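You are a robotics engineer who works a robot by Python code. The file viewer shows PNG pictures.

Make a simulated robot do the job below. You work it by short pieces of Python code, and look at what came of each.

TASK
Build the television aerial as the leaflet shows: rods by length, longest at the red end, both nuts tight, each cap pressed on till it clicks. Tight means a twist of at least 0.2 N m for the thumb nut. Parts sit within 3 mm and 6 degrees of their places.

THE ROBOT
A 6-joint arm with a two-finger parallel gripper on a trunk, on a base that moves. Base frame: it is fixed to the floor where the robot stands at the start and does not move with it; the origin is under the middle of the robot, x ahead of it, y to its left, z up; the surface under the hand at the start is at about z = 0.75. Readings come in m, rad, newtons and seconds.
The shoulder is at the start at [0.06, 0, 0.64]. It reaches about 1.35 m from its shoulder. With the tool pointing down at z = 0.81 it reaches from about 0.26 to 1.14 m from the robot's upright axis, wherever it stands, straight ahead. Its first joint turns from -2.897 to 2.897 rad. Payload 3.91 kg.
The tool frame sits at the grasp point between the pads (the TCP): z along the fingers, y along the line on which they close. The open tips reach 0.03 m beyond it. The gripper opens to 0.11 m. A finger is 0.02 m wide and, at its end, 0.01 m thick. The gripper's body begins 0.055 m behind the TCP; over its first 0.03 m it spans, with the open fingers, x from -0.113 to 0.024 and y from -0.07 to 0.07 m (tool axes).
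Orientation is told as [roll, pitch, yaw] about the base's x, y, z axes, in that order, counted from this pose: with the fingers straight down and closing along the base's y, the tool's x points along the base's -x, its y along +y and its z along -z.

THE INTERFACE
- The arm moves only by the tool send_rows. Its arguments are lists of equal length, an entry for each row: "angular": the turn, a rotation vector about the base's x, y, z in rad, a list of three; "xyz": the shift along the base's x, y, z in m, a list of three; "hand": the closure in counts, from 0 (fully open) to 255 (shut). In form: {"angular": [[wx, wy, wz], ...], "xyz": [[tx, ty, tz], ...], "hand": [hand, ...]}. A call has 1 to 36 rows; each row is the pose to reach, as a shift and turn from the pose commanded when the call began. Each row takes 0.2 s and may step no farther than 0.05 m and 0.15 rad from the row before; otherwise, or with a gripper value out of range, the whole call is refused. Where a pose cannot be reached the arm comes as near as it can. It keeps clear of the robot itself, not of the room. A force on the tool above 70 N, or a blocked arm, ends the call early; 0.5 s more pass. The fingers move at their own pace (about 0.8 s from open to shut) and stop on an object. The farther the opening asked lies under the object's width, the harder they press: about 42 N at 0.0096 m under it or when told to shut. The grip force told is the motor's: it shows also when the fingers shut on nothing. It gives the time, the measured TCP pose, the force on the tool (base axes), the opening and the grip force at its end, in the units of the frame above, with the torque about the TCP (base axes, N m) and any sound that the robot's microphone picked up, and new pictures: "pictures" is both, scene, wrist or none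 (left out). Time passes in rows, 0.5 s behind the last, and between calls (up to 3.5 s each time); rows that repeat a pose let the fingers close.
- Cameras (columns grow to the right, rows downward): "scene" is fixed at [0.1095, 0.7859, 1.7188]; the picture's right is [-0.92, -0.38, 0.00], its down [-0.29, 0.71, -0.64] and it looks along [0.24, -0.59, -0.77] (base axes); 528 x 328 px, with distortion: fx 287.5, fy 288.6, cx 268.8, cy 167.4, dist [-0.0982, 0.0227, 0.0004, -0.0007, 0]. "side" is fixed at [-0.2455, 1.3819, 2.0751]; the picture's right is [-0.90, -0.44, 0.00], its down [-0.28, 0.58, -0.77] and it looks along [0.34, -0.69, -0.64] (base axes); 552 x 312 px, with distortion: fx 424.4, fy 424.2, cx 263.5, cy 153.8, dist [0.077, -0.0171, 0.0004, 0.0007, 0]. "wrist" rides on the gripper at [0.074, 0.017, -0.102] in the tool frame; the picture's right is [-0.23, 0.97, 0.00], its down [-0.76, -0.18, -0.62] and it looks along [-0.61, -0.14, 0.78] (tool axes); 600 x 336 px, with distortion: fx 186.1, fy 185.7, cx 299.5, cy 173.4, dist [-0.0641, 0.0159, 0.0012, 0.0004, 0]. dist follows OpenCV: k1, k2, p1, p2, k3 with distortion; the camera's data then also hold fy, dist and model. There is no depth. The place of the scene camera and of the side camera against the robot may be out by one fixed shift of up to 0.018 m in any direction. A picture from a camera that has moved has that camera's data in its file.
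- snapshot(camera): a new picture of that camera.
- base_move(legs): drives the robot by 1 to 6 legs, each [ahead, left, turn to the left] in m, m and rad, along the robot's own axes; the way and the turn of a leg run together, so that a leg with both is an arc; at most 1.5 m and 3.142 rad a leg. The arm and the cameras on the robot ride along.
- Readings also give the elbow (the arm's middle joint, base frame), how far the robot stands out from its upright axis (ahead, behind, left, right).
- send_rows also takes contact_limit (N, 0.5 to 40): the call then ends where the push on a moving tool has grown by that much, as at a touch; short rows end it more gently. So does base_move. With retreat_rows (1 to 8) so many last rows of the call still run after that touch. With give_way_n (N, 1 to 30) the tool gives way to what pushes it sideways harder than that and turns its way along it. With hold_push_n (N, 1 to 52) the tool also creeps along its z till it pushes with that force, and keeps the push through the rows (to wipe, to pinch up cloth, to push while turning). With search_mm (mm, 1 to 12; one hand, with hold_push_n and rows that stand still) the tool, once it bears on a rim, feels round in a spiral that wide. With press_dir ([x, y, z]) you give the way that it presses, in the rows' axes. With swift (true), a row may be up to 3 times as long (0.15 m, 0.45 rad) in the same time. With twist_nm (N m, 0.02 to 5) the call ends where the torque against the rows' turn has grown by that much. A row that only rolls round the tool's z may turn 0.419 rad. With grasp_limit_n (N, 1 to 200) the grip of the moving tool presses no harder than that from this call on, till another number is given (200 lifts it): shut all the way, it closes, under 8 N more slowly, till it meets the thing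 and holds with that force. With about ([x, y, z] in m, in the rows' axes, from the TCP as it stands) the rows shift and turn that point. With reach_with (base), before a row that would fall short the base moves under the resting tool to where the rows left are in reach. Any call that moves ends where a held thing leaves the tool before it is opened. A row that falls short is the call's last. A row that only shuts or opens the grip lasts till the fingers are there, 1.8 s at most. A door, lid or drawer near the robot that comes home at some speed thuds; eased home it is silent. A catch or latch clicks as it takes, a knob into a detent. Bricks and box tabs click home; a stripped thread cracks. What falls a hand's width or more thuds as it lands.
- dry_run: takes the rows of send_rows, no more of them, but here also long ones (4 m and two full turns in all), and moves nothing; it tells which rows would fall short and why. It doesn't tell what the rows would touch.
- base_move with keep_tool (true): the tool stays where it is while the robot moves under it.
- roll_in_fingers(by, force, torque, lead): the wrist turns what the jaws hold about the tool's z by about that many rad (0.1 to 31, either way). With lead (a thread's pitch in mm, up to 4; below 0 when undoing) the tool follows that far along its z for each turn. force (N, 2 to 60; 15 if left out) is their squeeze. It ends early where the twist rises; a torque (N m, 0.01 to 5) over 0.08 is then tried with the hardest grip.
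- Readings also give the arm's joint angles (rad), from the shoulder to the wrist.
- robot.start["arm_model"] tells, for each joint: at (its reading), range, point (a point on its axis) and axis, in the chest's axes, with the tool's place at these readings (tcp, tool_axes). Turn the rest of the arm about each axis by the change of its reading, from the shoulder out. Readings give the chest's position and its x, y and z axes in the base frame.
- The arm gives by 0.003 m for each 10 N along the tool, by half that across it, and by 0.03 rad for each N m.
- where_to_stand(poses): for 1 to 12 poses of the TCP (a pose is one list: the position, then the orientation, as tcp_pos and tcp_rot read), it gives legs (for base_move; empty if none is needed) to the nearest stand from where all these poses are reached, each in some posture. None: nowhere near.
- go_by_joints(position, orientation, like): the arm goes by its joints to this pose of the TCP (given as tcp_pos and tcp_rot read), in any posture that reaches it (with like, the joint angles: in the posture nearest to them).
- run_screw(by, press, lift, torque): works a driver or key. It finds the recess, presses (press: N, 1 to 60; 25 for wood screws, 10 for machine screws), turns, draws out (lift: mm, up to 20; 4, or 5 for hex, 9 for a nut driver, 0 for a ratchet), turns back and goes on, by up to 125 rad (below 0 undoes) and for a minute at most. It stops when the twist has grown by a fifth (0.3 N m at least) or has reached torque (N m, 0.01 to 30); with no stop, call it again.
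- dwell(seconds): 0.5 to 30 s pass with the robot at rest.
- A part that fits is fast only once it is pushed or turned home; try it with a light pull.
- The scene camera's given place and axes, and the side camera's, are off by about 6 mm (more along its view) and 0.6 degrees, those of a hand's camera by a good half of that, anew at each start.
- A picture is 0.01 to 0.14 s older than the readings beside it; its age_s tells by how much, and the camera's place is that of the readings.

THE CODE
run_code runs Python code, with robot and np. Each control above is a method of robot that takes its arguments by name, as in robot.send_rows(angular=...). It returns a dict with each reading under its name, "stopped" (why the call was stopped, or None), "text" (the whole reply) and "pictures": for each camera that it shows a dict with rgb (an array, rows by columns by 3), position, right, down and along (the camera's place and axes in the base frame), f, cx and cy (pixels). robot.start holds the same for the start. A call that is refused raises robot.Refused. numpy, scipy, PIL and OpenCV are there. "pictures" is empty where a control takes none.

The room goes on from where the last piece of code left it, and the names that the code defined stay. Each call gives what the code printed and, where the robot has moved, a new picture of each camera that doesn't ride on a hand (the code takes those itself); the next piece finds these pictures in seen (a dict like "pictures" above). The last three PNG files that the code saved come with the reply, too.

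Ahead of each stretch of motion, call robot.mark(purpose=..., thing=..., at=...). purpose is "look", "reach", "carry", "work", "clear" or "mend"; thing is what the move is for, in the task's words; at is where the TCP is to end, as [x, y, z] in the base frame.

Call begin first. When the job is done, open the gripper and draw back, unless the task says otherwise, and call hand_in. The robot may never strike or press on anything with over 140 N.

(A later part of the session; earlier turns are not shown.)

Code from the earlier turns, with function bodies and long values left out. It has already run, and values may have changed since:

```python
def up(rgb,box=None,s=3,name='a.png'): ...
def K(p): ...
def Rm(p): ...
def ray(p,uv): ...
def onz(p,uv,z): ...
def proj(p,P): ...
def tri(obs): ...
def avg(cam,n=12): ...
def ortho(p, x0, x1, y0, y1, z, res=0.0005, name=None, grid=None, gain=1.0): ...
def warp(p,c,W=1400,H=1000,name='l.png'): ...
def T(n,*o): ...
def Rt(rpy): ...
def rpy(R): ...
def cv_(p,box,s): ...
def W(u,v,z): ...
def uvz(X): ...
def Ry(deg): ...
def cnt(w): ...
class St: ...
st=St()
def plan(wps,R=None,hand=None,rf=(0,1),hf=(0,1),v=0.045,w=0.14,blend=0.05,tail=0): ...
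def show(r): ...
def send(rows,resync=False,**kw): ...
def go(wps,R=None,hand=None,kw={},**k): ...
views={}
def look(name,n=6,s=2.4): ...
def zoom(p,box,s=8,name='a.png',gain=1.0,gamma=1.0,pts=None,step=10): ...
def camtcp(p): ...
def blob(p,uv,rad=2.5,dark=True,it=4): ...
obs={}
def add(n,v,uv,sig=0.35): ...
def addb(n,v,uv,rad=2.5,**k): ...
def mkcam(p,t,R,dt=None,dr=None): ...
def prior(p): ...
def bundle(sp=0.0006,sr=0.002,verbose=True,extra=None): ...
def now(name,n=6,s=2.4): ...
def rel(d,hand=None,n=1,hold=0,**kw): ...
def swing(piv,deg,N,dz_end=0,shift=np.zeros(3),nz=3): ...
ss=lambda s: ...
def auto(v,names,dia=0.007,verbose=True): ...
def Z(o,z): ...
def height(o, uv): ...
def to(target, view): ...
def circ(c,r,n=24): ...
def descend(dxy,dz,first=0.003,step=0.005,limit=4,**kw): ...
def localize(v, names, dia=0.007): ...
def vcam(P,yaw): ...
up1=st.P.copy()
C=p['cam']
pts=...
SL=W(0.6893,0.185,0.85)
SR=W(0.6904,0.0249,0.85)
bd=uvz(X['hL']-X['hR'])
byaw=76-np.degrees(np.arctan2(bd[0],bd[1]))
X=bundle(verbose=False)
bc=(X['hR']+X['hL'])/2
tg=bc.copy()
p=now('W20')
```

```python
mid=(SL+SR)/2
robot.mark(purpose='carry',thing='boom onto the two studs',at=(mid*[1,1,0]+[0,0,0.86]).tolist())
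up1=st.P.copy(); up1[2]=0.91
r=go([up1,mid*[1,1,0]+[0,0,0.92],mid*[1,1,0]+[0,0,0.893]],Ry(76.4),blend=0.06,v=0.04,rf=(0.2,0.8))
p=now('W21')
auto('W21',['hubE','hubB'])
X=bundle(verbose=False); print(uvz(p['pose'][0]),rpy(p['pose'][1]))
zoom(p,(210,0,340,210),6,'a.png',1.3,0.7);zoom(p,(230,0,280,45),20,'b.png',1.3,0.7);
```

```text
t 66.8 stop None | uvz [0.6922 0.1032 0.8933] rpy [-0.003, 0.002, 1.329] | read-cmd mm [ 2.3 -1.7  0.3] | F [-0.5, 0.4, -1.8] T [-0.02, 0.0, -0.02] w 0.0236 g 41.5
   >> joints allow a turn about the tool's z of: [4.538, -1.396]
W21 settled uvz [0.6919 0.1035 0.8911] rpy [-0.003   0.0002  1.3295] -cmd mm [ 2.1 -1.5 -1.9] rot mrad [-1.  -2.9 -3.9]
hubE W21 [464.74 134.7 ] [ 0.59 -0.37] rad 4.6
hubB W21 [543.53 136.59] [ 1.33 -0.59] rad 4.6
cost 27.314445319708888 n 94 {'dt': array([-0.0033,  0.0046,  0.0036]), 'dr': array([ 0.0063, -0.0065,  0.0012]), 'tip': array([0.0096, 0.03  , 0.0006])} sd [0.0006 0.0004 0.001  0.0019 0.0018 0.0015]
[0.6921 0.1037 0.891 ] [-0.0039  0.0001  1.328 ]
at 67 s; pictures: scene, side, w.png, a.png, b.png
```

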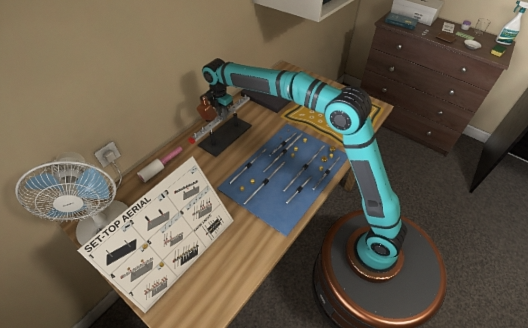

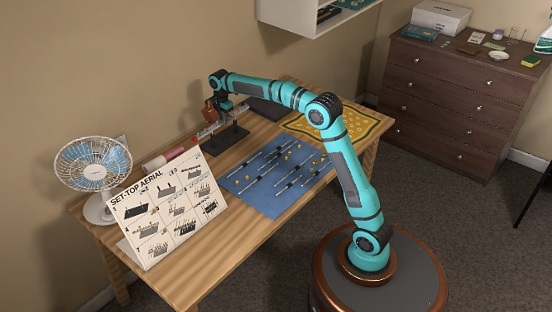

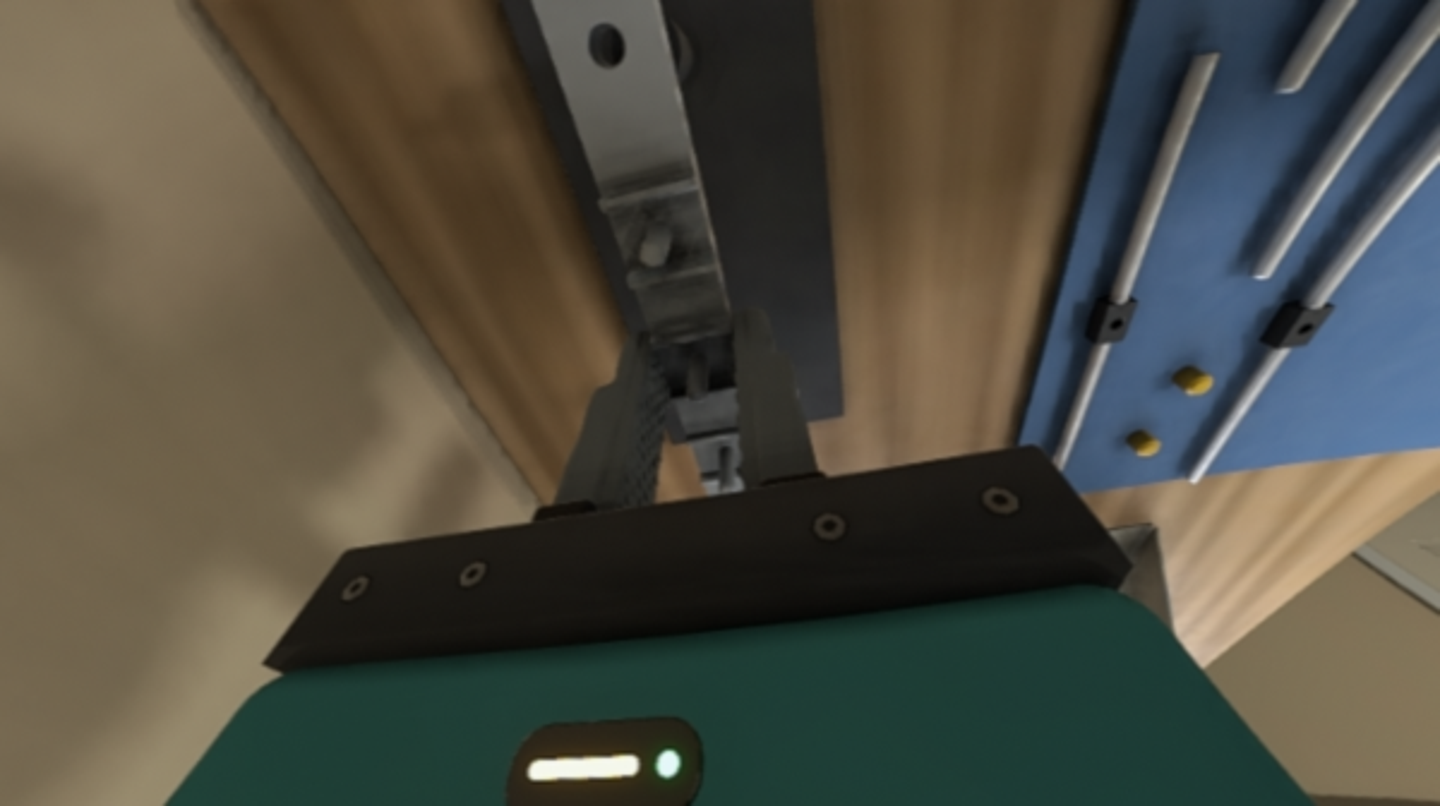

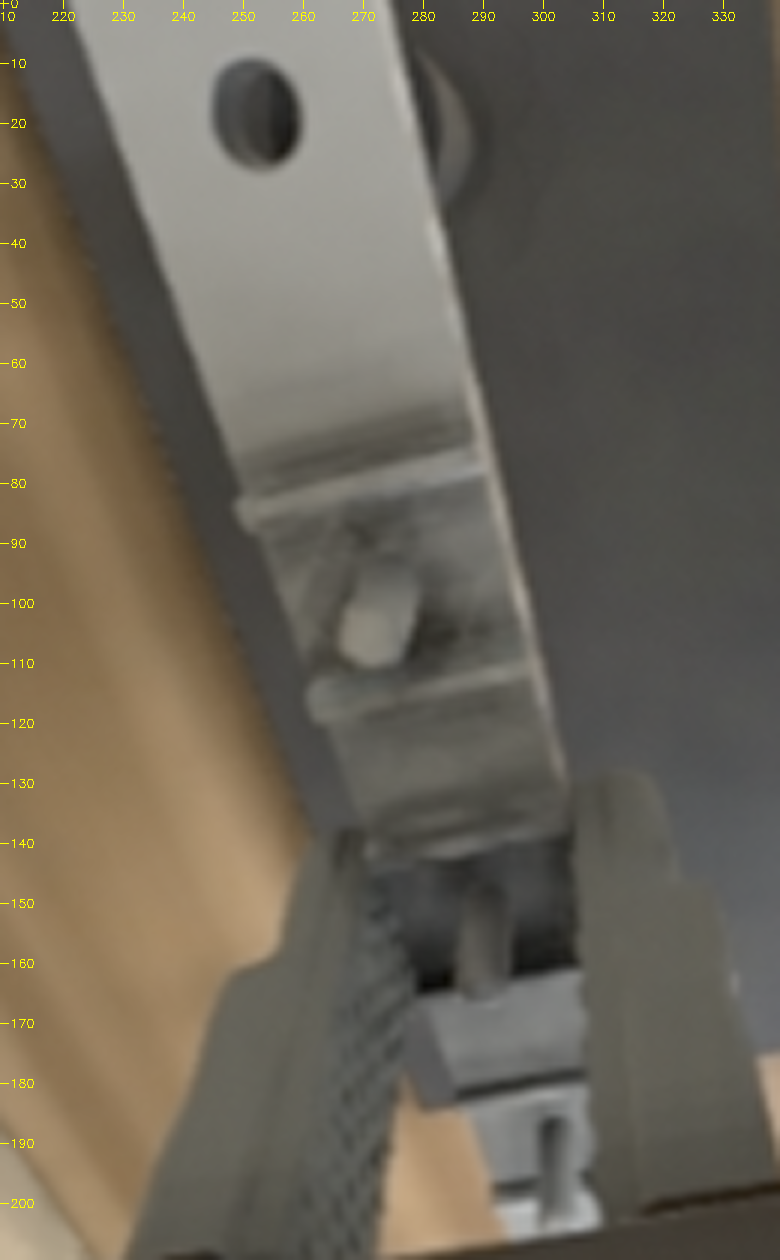

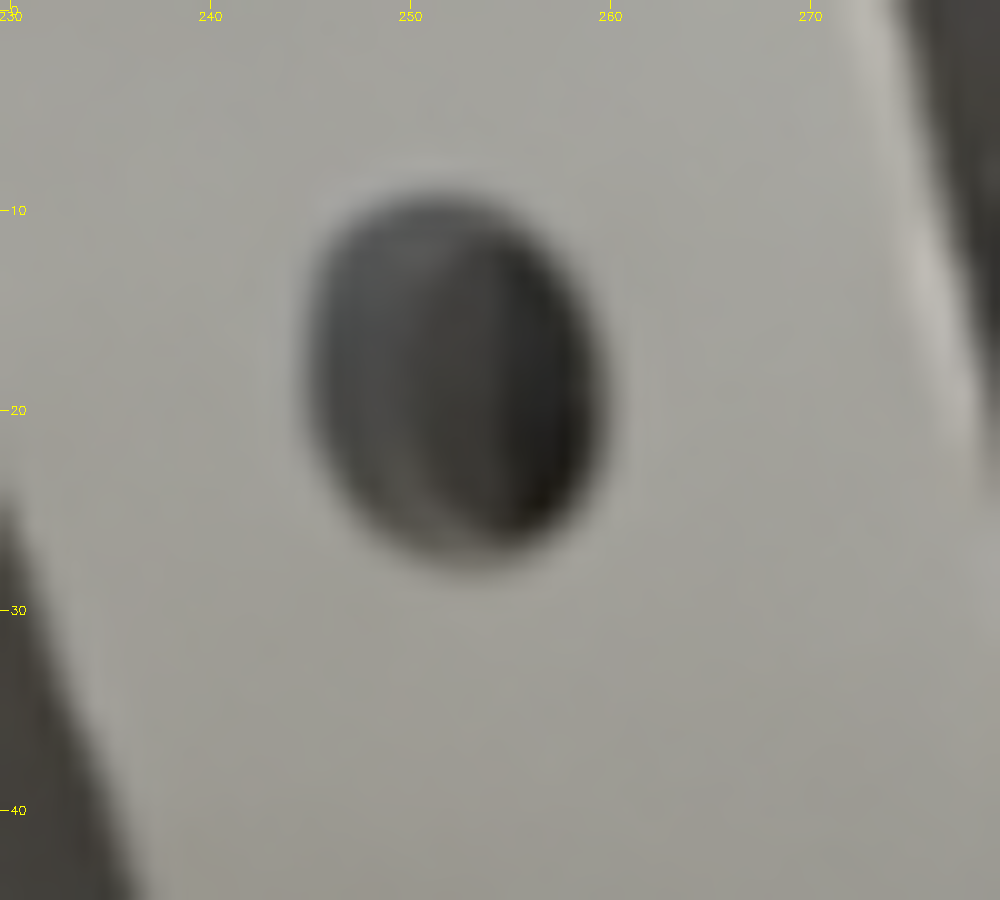

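```python
p=views['W21']; CT=mkcam(p,np.zeros(3),np.eye(3)); t,R=p['pose']
b=cv_(CT,(230,0),20); a=cv_(CT,(210,0),6)
hR_t=onz(CT,b(457,380)[1],0.022)[0]; print(hR_t,onz(CT,b(308,370)[1],0.022)[0],onz(CT,b(608,400)[1],0.022)[0])
for q in [(69,0),(123,160),(236,480),(300,660),(510,1240)]: print('L',onz(CT,a(*q)[1],0.022)[0])
for q in [(387,0),(440,200),(530,590),(568,770)]: print('R',onz(CT,a(*q)[1],0.034)[0])
print('pin3 base',onz(CT,a(555,1130)[1],0.022)[0])
hL_t=np.array([hR_t[0]-0.16,0-hR_t[1],0.022])
for h,S in ((hR_t,SR),(hL_t,SL)): print(uvz(t+R@(h+[0,0,0.012])),uvz(S))
C=p['cam']; f=cv_(C,(0,0),2.4)
print('plate',Z(f(843,416),.7555),Z(f(812,0),.7555),Z(f(500,0),.7555))
```

```text
[ 0.0806 -0.0002  0.022 ] [ 0.0817 -0.0038  0.022 ] [0.0793 0.0034 0.022 ]
L [ 0.0913 -0.0124  0.022 ]
L [ 0.0804 -0.0127  0.022 ]
L [ 0.0534 -0.0128  0.022 ]
L [ 0.0345 -0.0128  0.022 ]
L [-0.0627 -0.0128  0.022 ]
R [0.0867 0.0119 0.034 ]
R [0.0711 0.0125 0.034 ]
R [0.0327 0.0125 0.034 ]
R [0.0096 0.0122 0.034 ]
pin3 base [-0.0405 -0.0006  0.022 ]
[0.6925 0.0231 0.857 ] [0.6904 0.0249 0.85  ]
[0.6919 0.1831 0.857 ] [0.6893 0.185  0.85  ]
plate [0.6298 0.2344 0.7555] [0.6293 0.0181 0.7555] [ 0.7495 -0.0098  0.7555]
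at 67 s; pictures: none, as the robot has not moved
```

```python
SL=W(0.6895,0.1848,0.85); SR=W(0.690,0.0248,0.85)
def nudge(d,dyaw=0,**kw):
    d=np.array(d,float); return send(dict(angular=[[0,0,dyaw]],xyz=[d.tolist()],hand=[st.hand]),**kw)
r=nudge(W(-0.0027,0.0017,-0.003),0.003)
p=now('W22'); localize('W22',['hubE','hubB']); t,R=p['pose']
hL_t=np.array([hR_t[0]-0.16,-0.0003,0.022])
for h,S in ((hR_t,SR),(hL_t,SL)): print(uvz(t+R@(h+[0,0,0.012])),uvz(S))
zoom(p,(230,0,300,45),16,'b.png',1.3,0.7);
```

```text
t 67.4 stop None | uvz [0.6894 0.105  0.8896] rpy [-0.003, 0.002, 1.329] | read-cmd mm [ 2.2 -1.7 -0.4] | F [0.7, -0.1, -0.6] T [-0.02, -0.01, 0.02] w 0.0236 g 41.7
   >> joints allow a turn about the tool's z of: [4.538, -1.396]
W22 settled uvz [0.6893 0.1061 0.8886] rpy [-0.0033  0.0008  1.3274] -cmd mm [ 2.1 -0.6 -1.4] rot mrad [-1.5 -3.  -9. ]
loc W22 [0.689  0.1055 0.8886] [-0.5 -0.4  0.  -0.2  0.3  0.6] res [ 0.  -0.1  0.   0. ]
[0.6894 0.0249 0.8547] [0.69   0.0248 0.85  ]
[0.6892 0.1849 0.8545] [0.6895 0.1848 0.85  ]
at 67 s; pictures: scene, side, w.png, b.png
```

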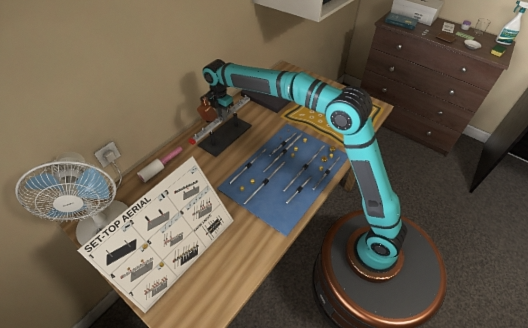

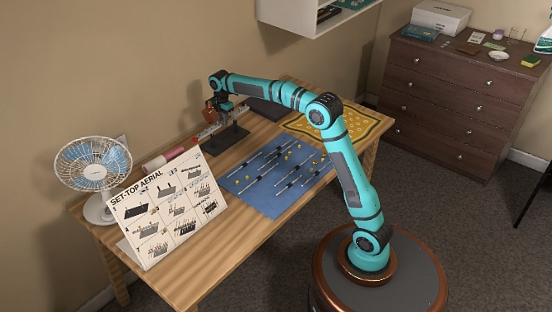

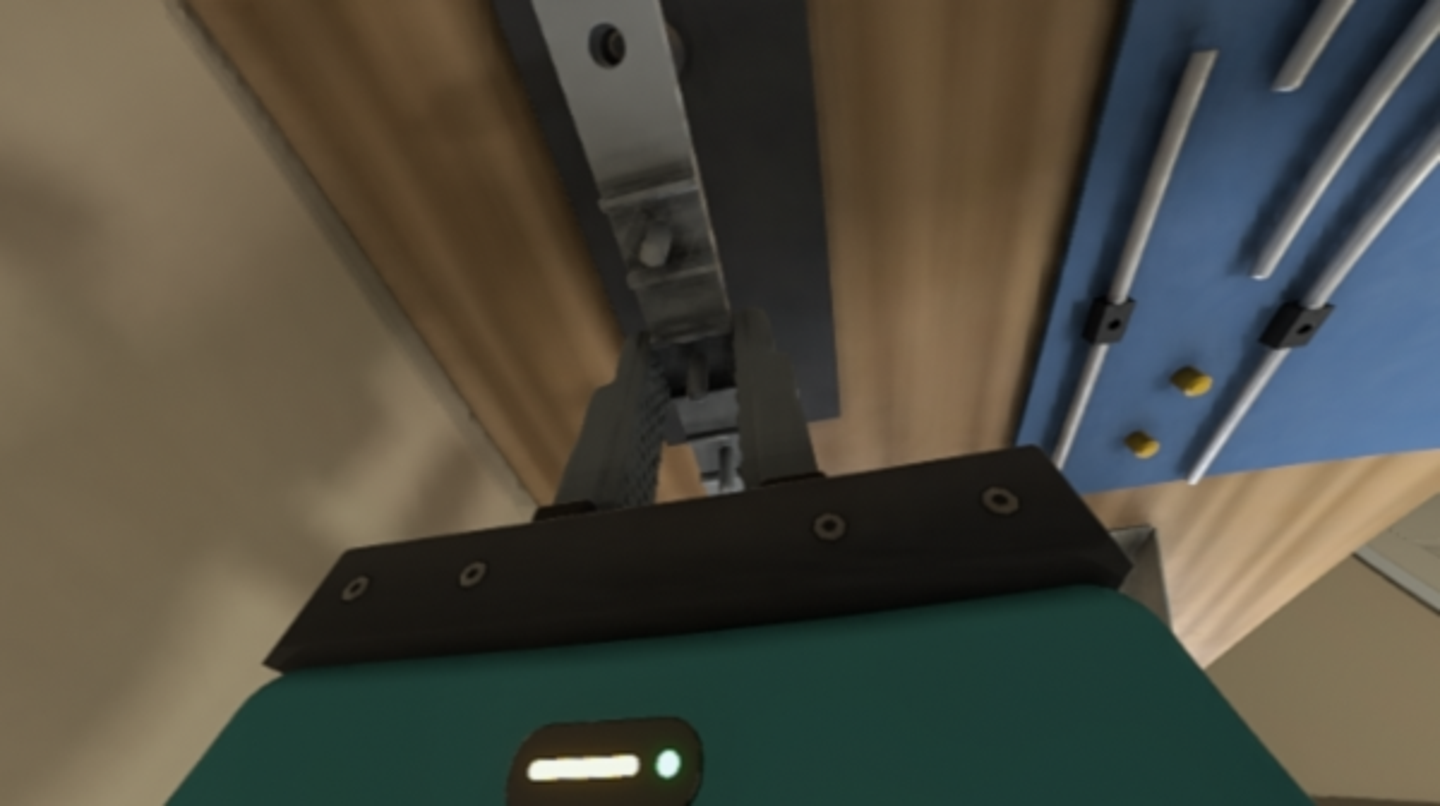

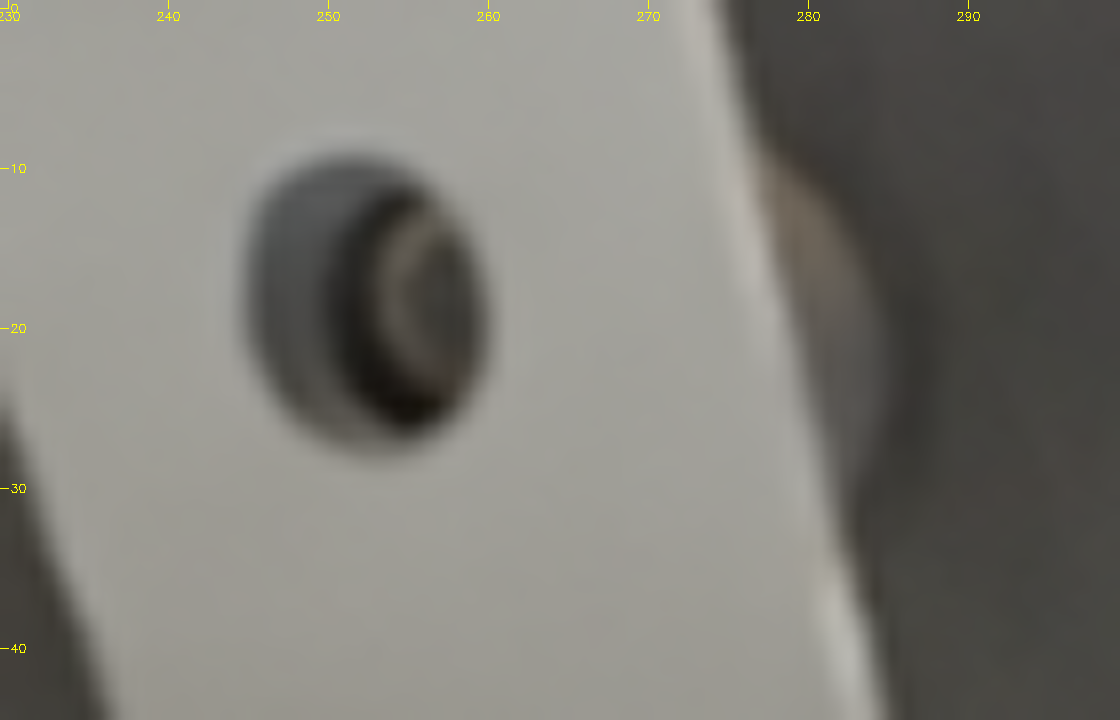

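```python
r=descend(W(0.0004,0,0),0.034,first=0.002,step=0.003,limit=10)
p=now('W23')
```

```text
t 70.8 stop stopped in row 13: the force on the tool changed by as much as was asked; the commanded pose now lies on the row's line, as far along as the tool got | uvz [0.6891 0.1048 0.8629] rpy [-0.003, 0.0, 1.329] | read-cmd mm [ 1.6 -1.8  6.9] | F [-0.2, -1.7, -1.1] T [0.02, -0.02, -0.01] w 0.0236 g 42.5
   >> joints allow a turn about the tool's z of: [4.538, -1.396]
   >> stopped in row 13: the force on the tool changed by as much as was asked; the commanded pose now lies on the row's line, as far along as the tool got
W23 settled uvz [0.6898 0.1048 0.8613] rpy [-0.004   0.0013  1.3273] -cmd mm [ 0.7 -0.1 -1.6] rot mrad [-1.5 -0.6 -1.7]
at 71 s; pictures: scene, side, w.png
```

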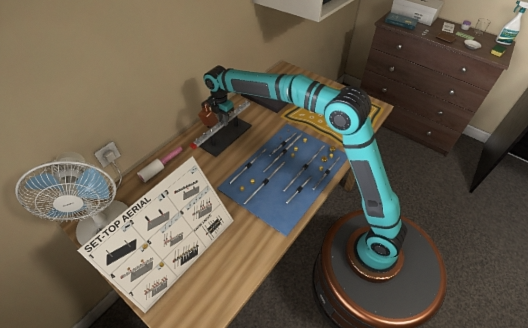

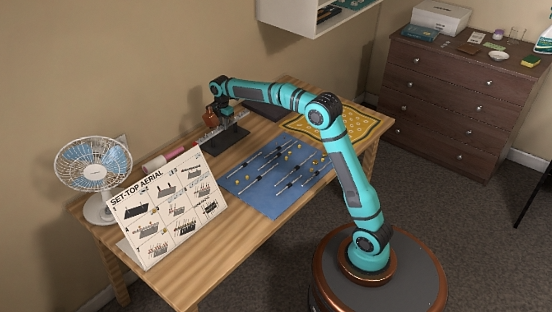

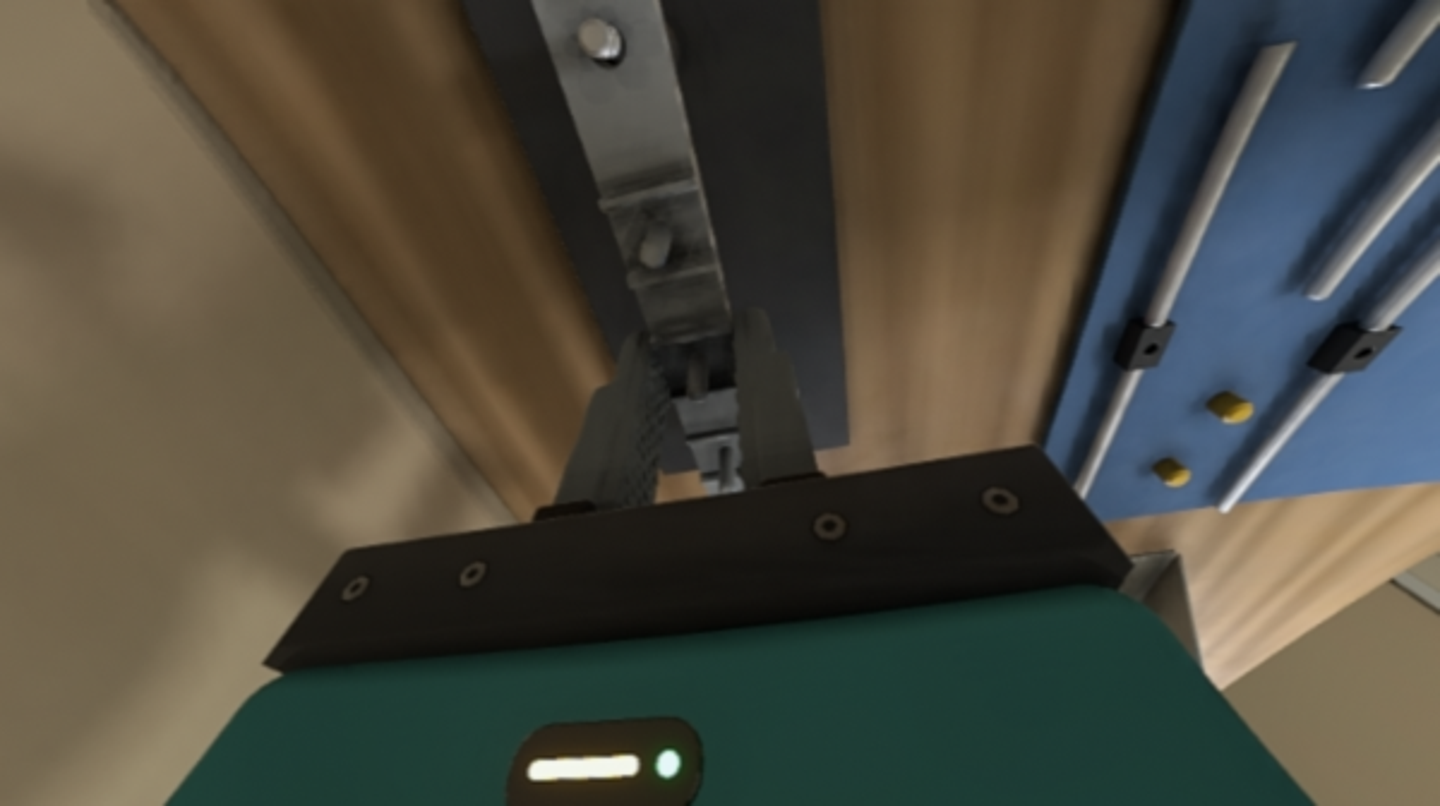

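```python
print(uvz(X['nut1'])); N2=onz(views['W14']['cam'],obs['nut2']['W14'][0],X['nut1'][2])[0]; print(uvz(N2))
robot.mark(purpose='clear',thing='boom',at=(st.P+[0,0,0.06]).tolist())
r=rel([0,0,-0.0015],cnt(0.042),1,0)
robot.mark(purpose='reach',thing='first thumb nut',at=(X['nut1']*[1,1,0]+[0,0,0.791]).tolist())
up1=st.P.copy(); up1[2]=0.925
rows=plan([up1,W(0.26,-0.025,0.90),X['nut1']*[1,1,0]+[0,0,0.83]],Ry(76),blend=0.04)
print(robot.dry_run(**rows)['text'])
r=send(rows)
p=now('W24')
```

```text
[ 0.2295 -0.0369  0.7728]
[ 0.2285 -0.1141  0.7728]
t 71.5 stop None | uvz [0.6878 0.1052 0.86  ] rpy [-0.001, 0.0, 1.329] | read-cmd mm [-1.3  0.4 -1.4] | F [-0.4, 0.1, 0.3] T [0.03, -0.01, 0.01] w 0.0418 g 0.0
   >> joints allow a turn about the tool's z of: [4.538, -1.396]
every row is in reach
t 75.1 stop None | uvz [ 0.2312 -0.0348  0.8268] rpy [-0.001, 0.0, 1.329] | read-cmd mm [ 1.7  2.1 -3.2] | F [0.2, -0.4, 0.1] T [0.0, -0.02, -0.03] w 0.0418 g 0.1
   >> joints allow a turn about the tool's z of: [4.712, -1.047]
W24 settled uvz [ 0.2281 -0.0357  0.8273] rpy [-0.0025 -0.0007  1.3266] -cmd mm [-1.4  1.2 -2.7] rot mrad [ 0.1 -2.6  0.1]
at 75 s; pictures: scene, side, w.png
```

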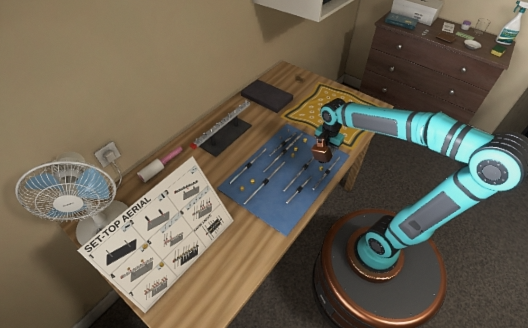

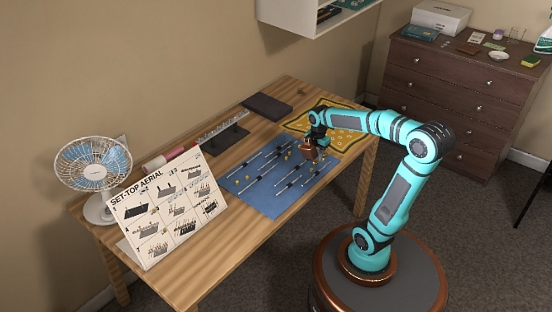

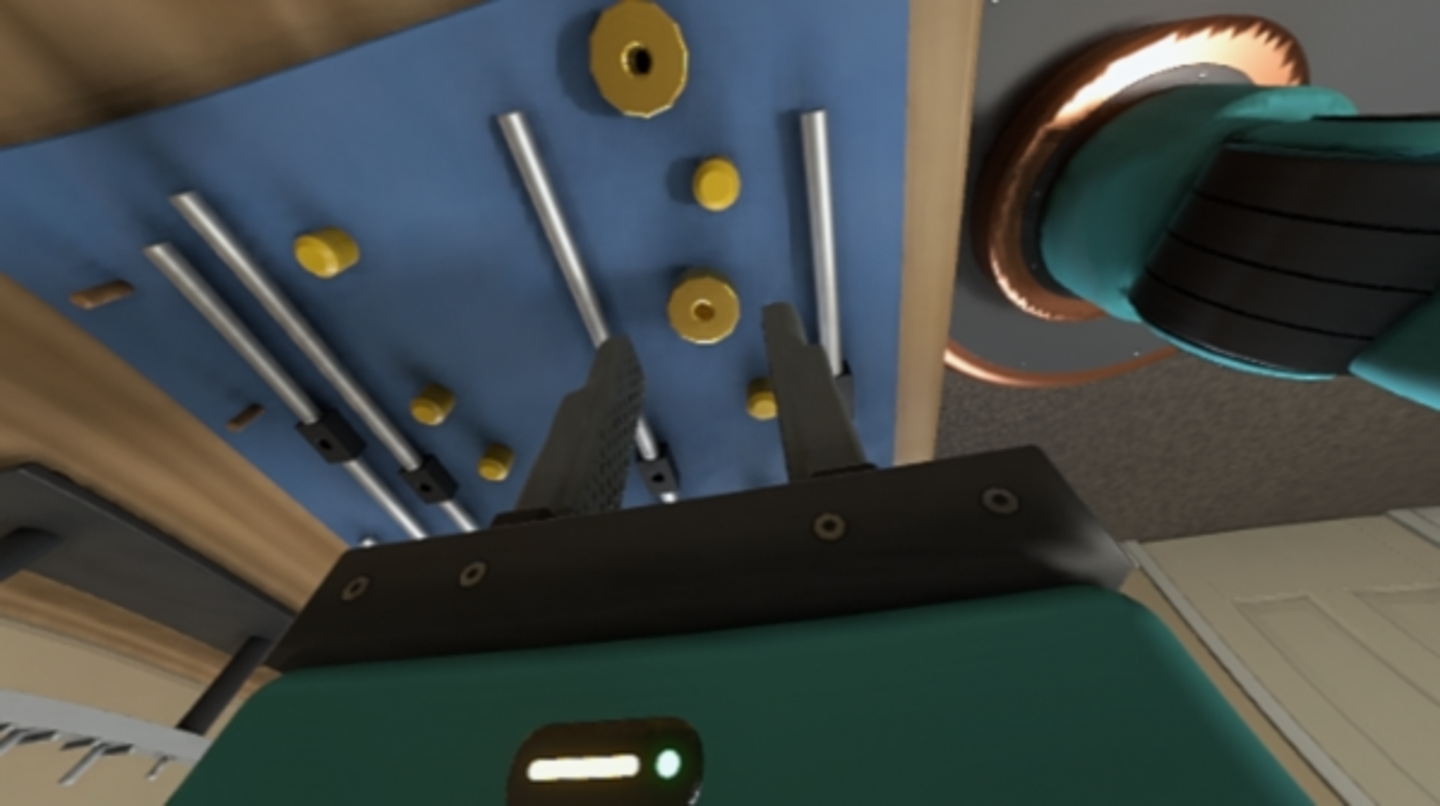

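```python
p=views['W24']
auto('W24',['hubA','hubC','hubD'])
zoom(p,(230,0,340,180),7,'a.png',1.0,0.8); zoom(p,(110,80,230,210),9,'b.png',1.0,0.8);
```

```text
hubA W24 [273.83 198.85] [ 1.28 -0.07] rad 4.9
hubC W24 [176.72 203.02] [ 0.74 -0.2 ] rad 4.8
hubD W24 [135.05 184.92] [ 0.47 -0.43] rad 5.2
at 75 s; pictures: a.png, b.png
```

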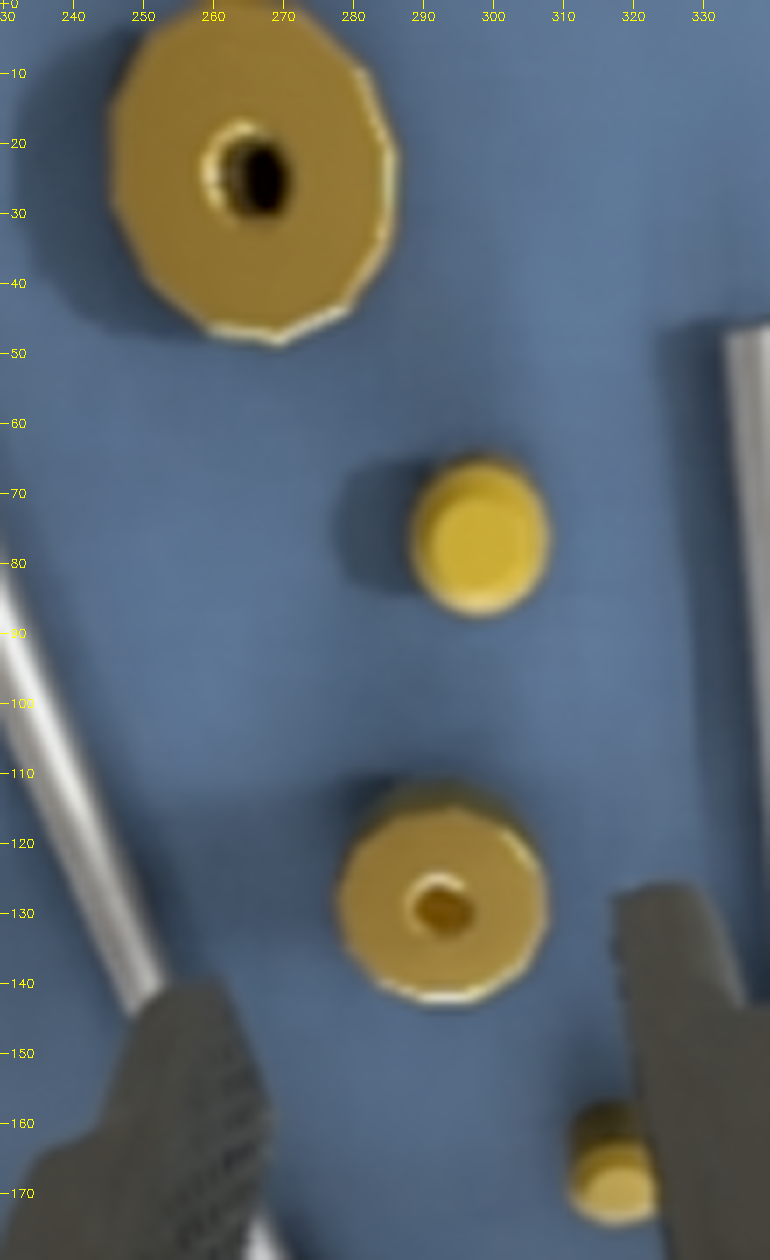

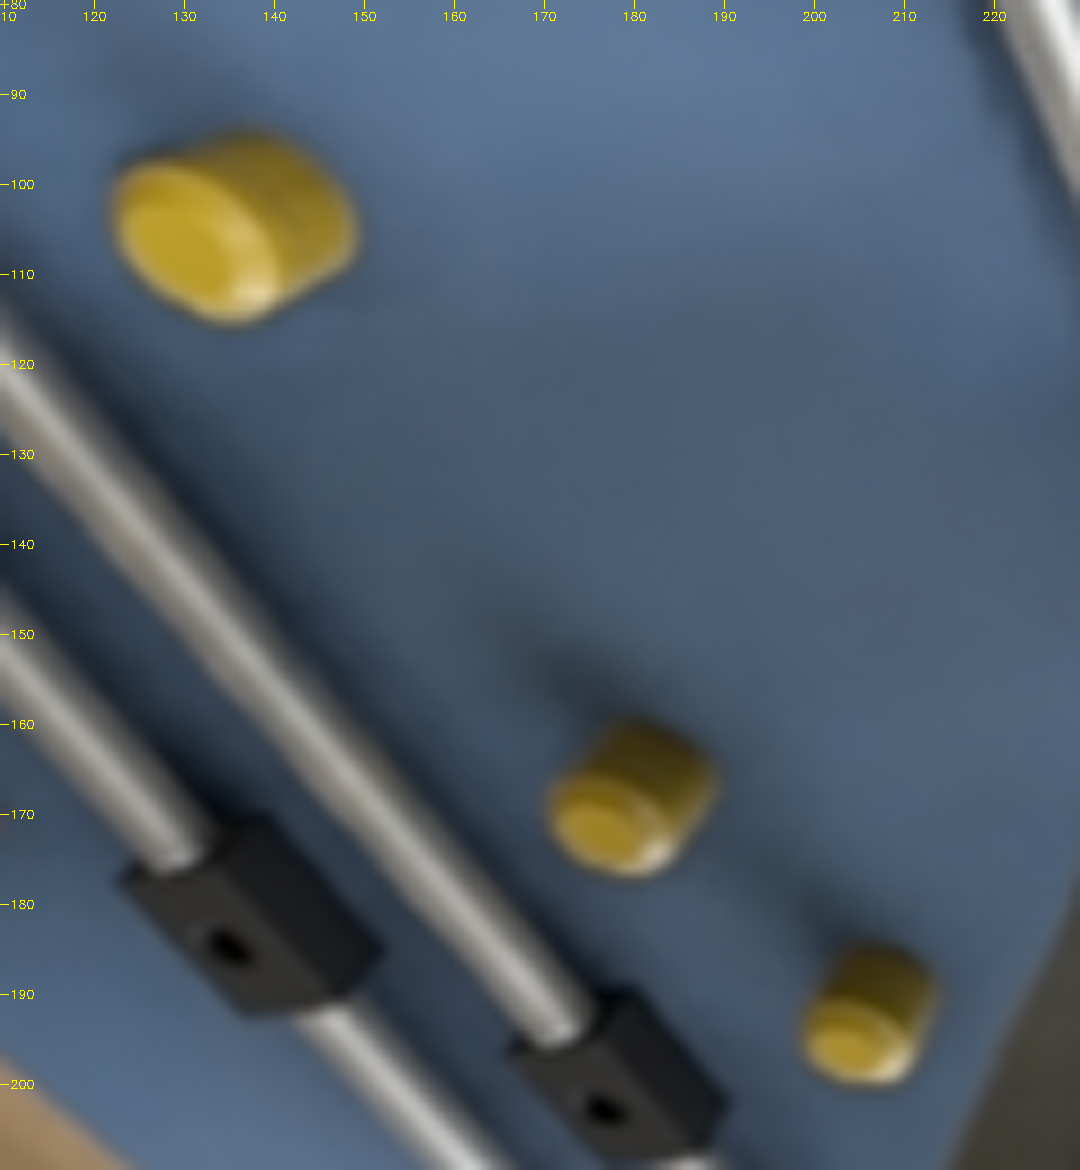

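```python
a=cv_(p,(230,0),7); b=cv_(p,(110,80),9); a14=cv_(views['W14'],(360,10),6); a8=cv_(views['W8'],(240,0),7); b8=cv_(views['W8'],(400,0),6)
add('nut1','W24',a(442,907)[1],.4); add('nut2','W24',a(251,171)[1],.4)
for n,o in dict(cap1=b(178,246),cap2=b(600,829),cap3=b(848,1045),cap4=a(478,549),cap5=a(617,1194)).items(): add(n,'W24',o[1],.5)
for n,o in dict(cap1=a8(1030,174),cap2=a8(986,737),cap3=a8(1032,950),cap5=b8(676,631)).items(): add(n,'W8',o[1],.5)
for n,o in dict(cap1=a14(160,524),cap2=a14(122,863),cap3=a14(155,991),cap4=a14(1002,421),cap5=a14(790,854)).items(): add(n,'W14',o[1],.5)
X=bundle(verbose=False)
for n in ['nut1','nut2','cap1','cap2','cap3','cap4','cap5']: print(n,uvz(X[n]),{v:np.round(proj(views[v]['cam'],X[n])[0]-o[0],1).tolist() for v,o in obs[n].items()})
print(uvz(p['pose'][0]),rpy(p['pose'][1]))
C=p['cam']; a=cv_(C,(230,0),7); b=cv_(C,(110,80),9)
z=X['nut1'][2]
print([np.round(np.linalg.norm((onz(C,a(*q)[1],z)[0]-X['nut1'])[:2]),4) for q in [(334,900),(549,910),(440,1005),(447,807)]])
print('corners',[np.round(np.degrees(np.arctan2(*(Z(a(*q),z)-uvz(X['nut2']))[[1,0]])),1) for q in [(280,346),(208,333),(350,312),(398,232),(400,150),(365,68),(112,200)]])
zoom(p,(265,95,320,150),16,'a.png',1.2,0.8,pts=np.r_[proj(C,circ(X['nut1'],0.013)),proj(C,circ(X['nut1']*[1,1,0]+[0,0,0.756],0.013))]);
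```

```text
cost 42.38967265960632 n 120 {'dt': array([-0.0035,  0.0045,  0.0036]), 'dr': array([ 0.0054, -0.0067,  0.001 ]), 'tip': array([0.0096, 0.03  , 0.0006])} sd [0.0005 0.0004 0.001  0.0018 0.0016 0.0012]
nut1 [ 0.2286 -0.0367  0.7723] {'W14': [0.1, -0.2], 'W8': [-0.0, 0.1], 'W24': [-0.0, 0.0]}
nut2 [ 0.2279 -0.1141  0.7725] {'W14': [0.0, -0.1], 'W24': [-0.0, 0.1]}
cap1 [ 0.3612 -0.0888  0.7702] {'W24': [0.2, 0.3], 'W8': [0.2, -0.5], 'W14': [-0.4, 0.3]}
cap2 [ 0.3649 -0.016   0.77  ] {'W24': [0.0, 0.3], 'W8': [-0.1, -0.0], 'W14': [0.1, -0.3]}
cap3 [0.3551 0.0246 0.7692] {'W24': [0.0, 0.0], 'W8': [-0.1, -0.0], 'W14': [0.1, 0.0]}
cap4 [ 0.2147 -0.0768  0.771 ] {'W24': [-0.0, -0.3], 'W14': [0.0, 0.4]}
cap5 [0.2144 0.0145 0.7709] {'W24': [-0.1, -0.4], 'W8': [0.5, 0.4], 'W14': [-0.6, -0.0]}
[ 0.2288 -0.0356  0.827 ] [-0.0034 -0.0007  1.3276]
[np.float64(0.0137), np.float64(0.0136), np.float64(0.0142), np.float64(0.0132)]
corners [np.float64(83.1), np.float64(54.1), np.float64(114.2), np.float64(147.6), np.float64(173.5), np.float64(-158.3), np.float64(-4.1)]
at 75 s; pictures: a.png
```

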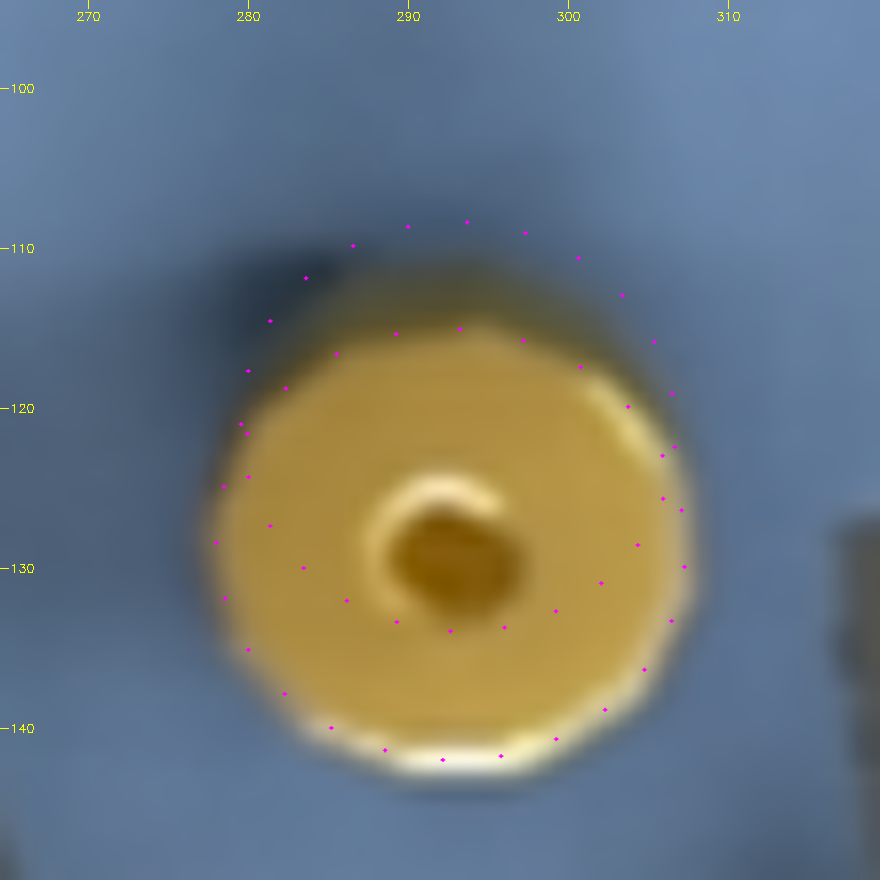

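```python
tg=X['nut1'].copy(); tg[2]=0.792
r=go([to(tg,'W24')],v=0.025)
r=rel([0,0,0],255,1,1)
p=now('W25')
robot.mark(purpose='carry',thing='first thumb nut onto the left stud',at=(SL*[1,1,0]+[0,0,0.886]).tolist())
up1=st.P.copy(); up1[2]=0.90
r=go([up1,SL*[1,1,0]+[0,0,0.925],SL*[1,1,0]+[0,0,0.897]],Ry(76),blend=0.06)
p=now('W26')
localize('W26',['hubE','hubB'])
zoom(p,(240,0,340,200),6,'a.png',1.2,0.7);zoom(p,(260,105,320,175),16,'b.png',1.2,0.7);
```

```text
t 76.3 stop None | uvz [ 0.2278 -0.0373  0.7921] rpy [-0.001, 0.0, 1.329] | read-cmd mm [-1.5  0.7 -2.9] | F [1.3, -0.1, 0.1] T [0.01, 0.01, 0.03] w 0.0418 g 0.0
   >> joints allow a turn about the tool's z of: [4.712, -1.047]
t 77.1 stop None | uvz [ 0.2279 -0.0385  0.7921] rpy [0.0, 0.0, 1.33] | read-cmd mm [-1.4 -0.5 -2.9] | F [-0.4, 0.9, 0.7] T [0.05, 0.0, 0.03] w 0.026 g 41.7
   >> mean force: [-0.21, 0.0, 0.22]
   >> joints allow a turn about the tool's z of: [4.712, -1.047]
W25 settled uvz [ 0.2288 -0.0369  0.7921] rpy [-0.0012 -0.0011  1.3281] -cmd mm [-0.5  1.1 -2.9] rot mrad [ 0.8 -1.4  1.6]
t 81.0 stop None | uvz [0.6905 0.1863 0.8964] rpy [0.0, 0.0, 1.33] | read-cmd mm [ 1.   1.5 -0.6] | F [-0.1, 0.3, -0.6] T [0.0, -0.01, -0.02] w 0.026 g 42.1
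   >> joints allow a turn about the tool's z of: [4.363, -1.571]
W26 settled uvz [0.6898 0.1871 0.8949] rpy [-0.0011 -0.0004  1.3274] -cmd mm [ 0.3  2.3 -2.1] rot mrad [ 0.1 -1.2  1. ]
loc W26 [0.6899 0.1871 0.8952] [ 0.1 -0.   0.3  0.3  0.6  0.5] res [-0.2  0.1  0.1 -0. ]
at 81 s; pictures: scene, side, w.png, a.png, b.png
```

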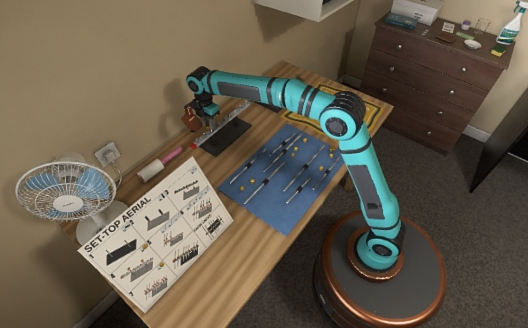

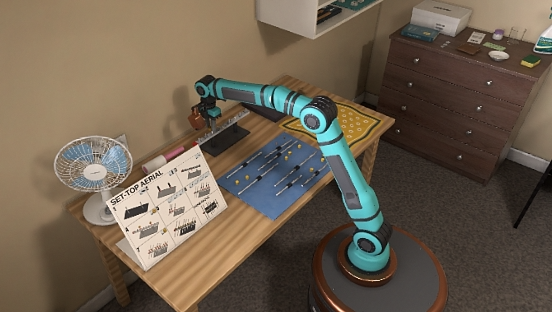

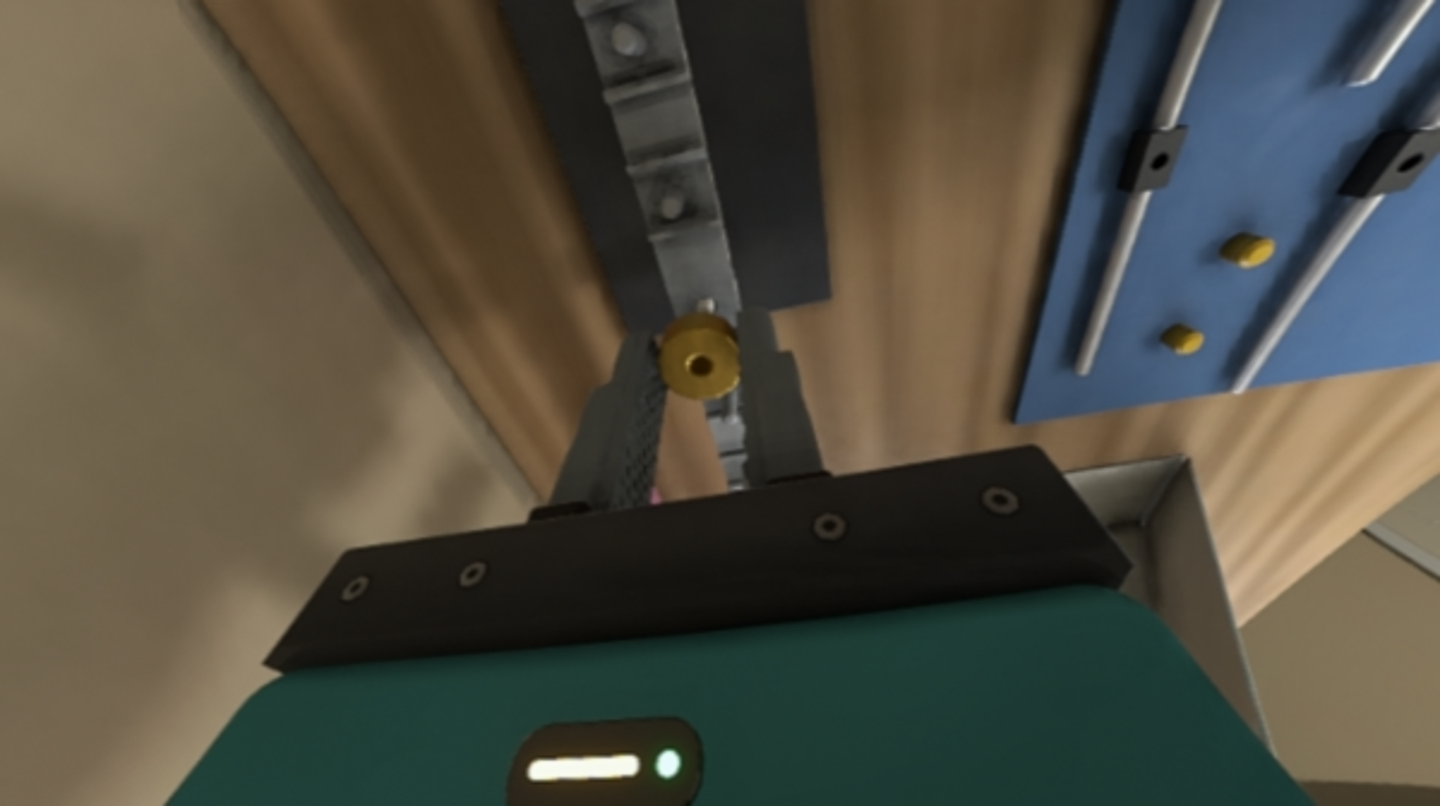

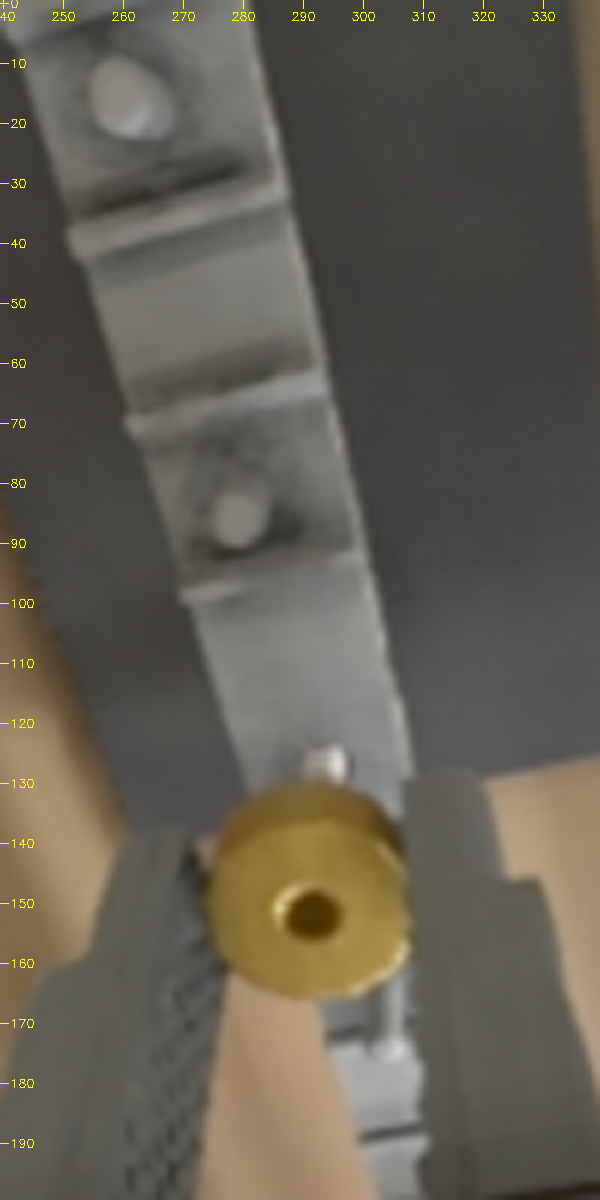

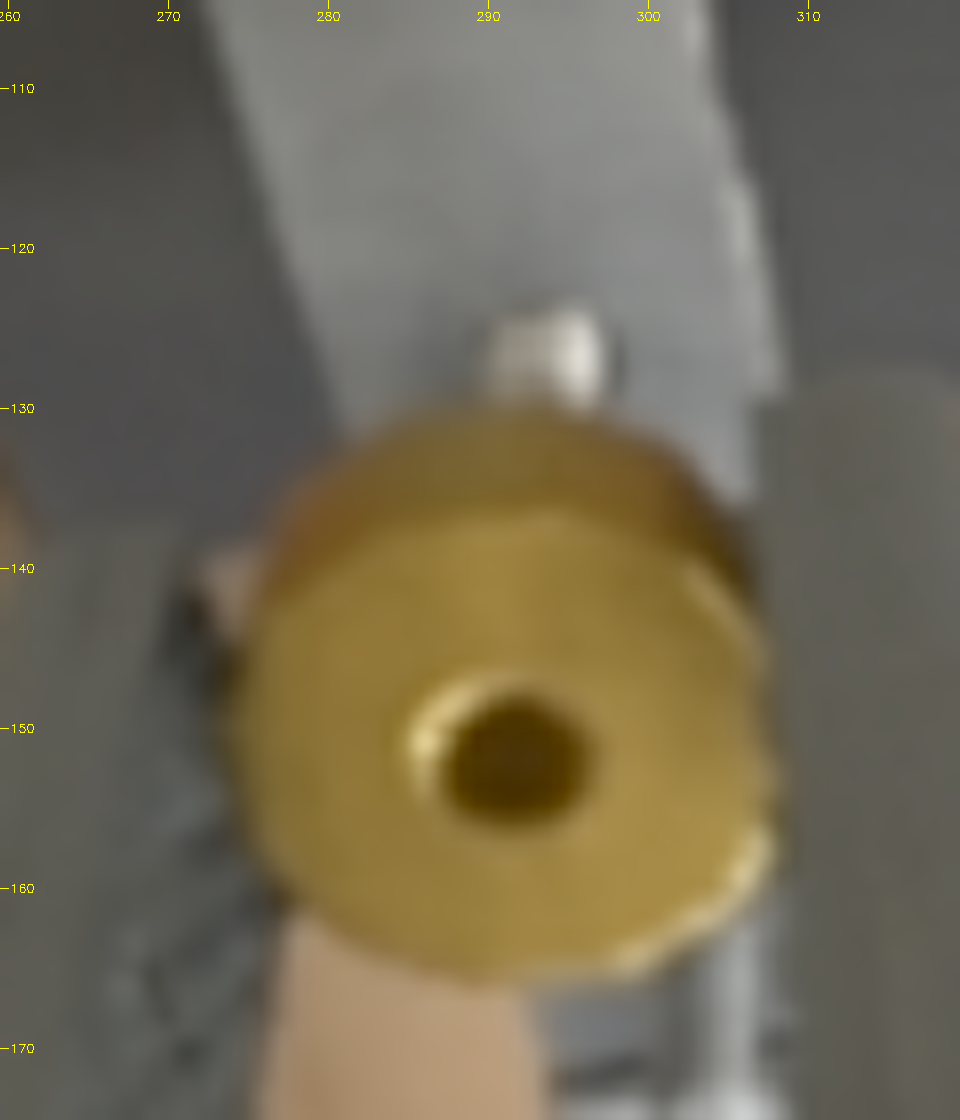

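```python
p=views['W26']; CT=mkcam(p,np.zeros(3),np.eye(3)); t,R=p['pose']; C=p['cam']
b=cv_(CT,(260,105),16); n_t=onz(CT,b(500,751)[1],0.0198)[0]; print(n_t, [onz(CT,b(*q)[1],0.0198)[0] for q in [(505,512),(500,985),(228,735)]])
b=cv_(C,(260,105),16); a=cv_(C,(240,0),6)
print('stud',Z(b(545,362),0.8385),'nut bottom',uvz(t+R@(n_t+[0,0,0.016])))
print('pin tops',Z(a(115,92),0.857),Z(a(237,520),0.857),Z(a(393,1048),0.857))
print('edges',Z(b(205,0),0.8385),Z(b(338,430),0.8385),Z(a(22,60),0.8385),Z(a(252,0),0.8385),Z(b(690,0),0.8385))
```

```text
[-0.0002 -0.0005  0.0198] [array([0.0118, 0.0028, 0.0198]), array([-0.0133, -0.0039,  0.0198]), array([ 0.0035, -0.0126,  0.0198])]
stud [0.6886 0.1852 0.8385] nut bottom [0.6905 0.1873 0.8594]
pin tops [0.6891 0.1044 0.857 ] [0.6887 0.1449 0.857 ] [0.687  0.2258 0.857 ]
edges [0.7009 0.1615 0.8385] [0.701  0.1866 0.8385] [0.7007 0.0979 0.8385] [0.6753 0.0988 0.8385] [0.6764 0.1671 0.8385]
at 81 s; pictures: none, as the robot has not moved
```

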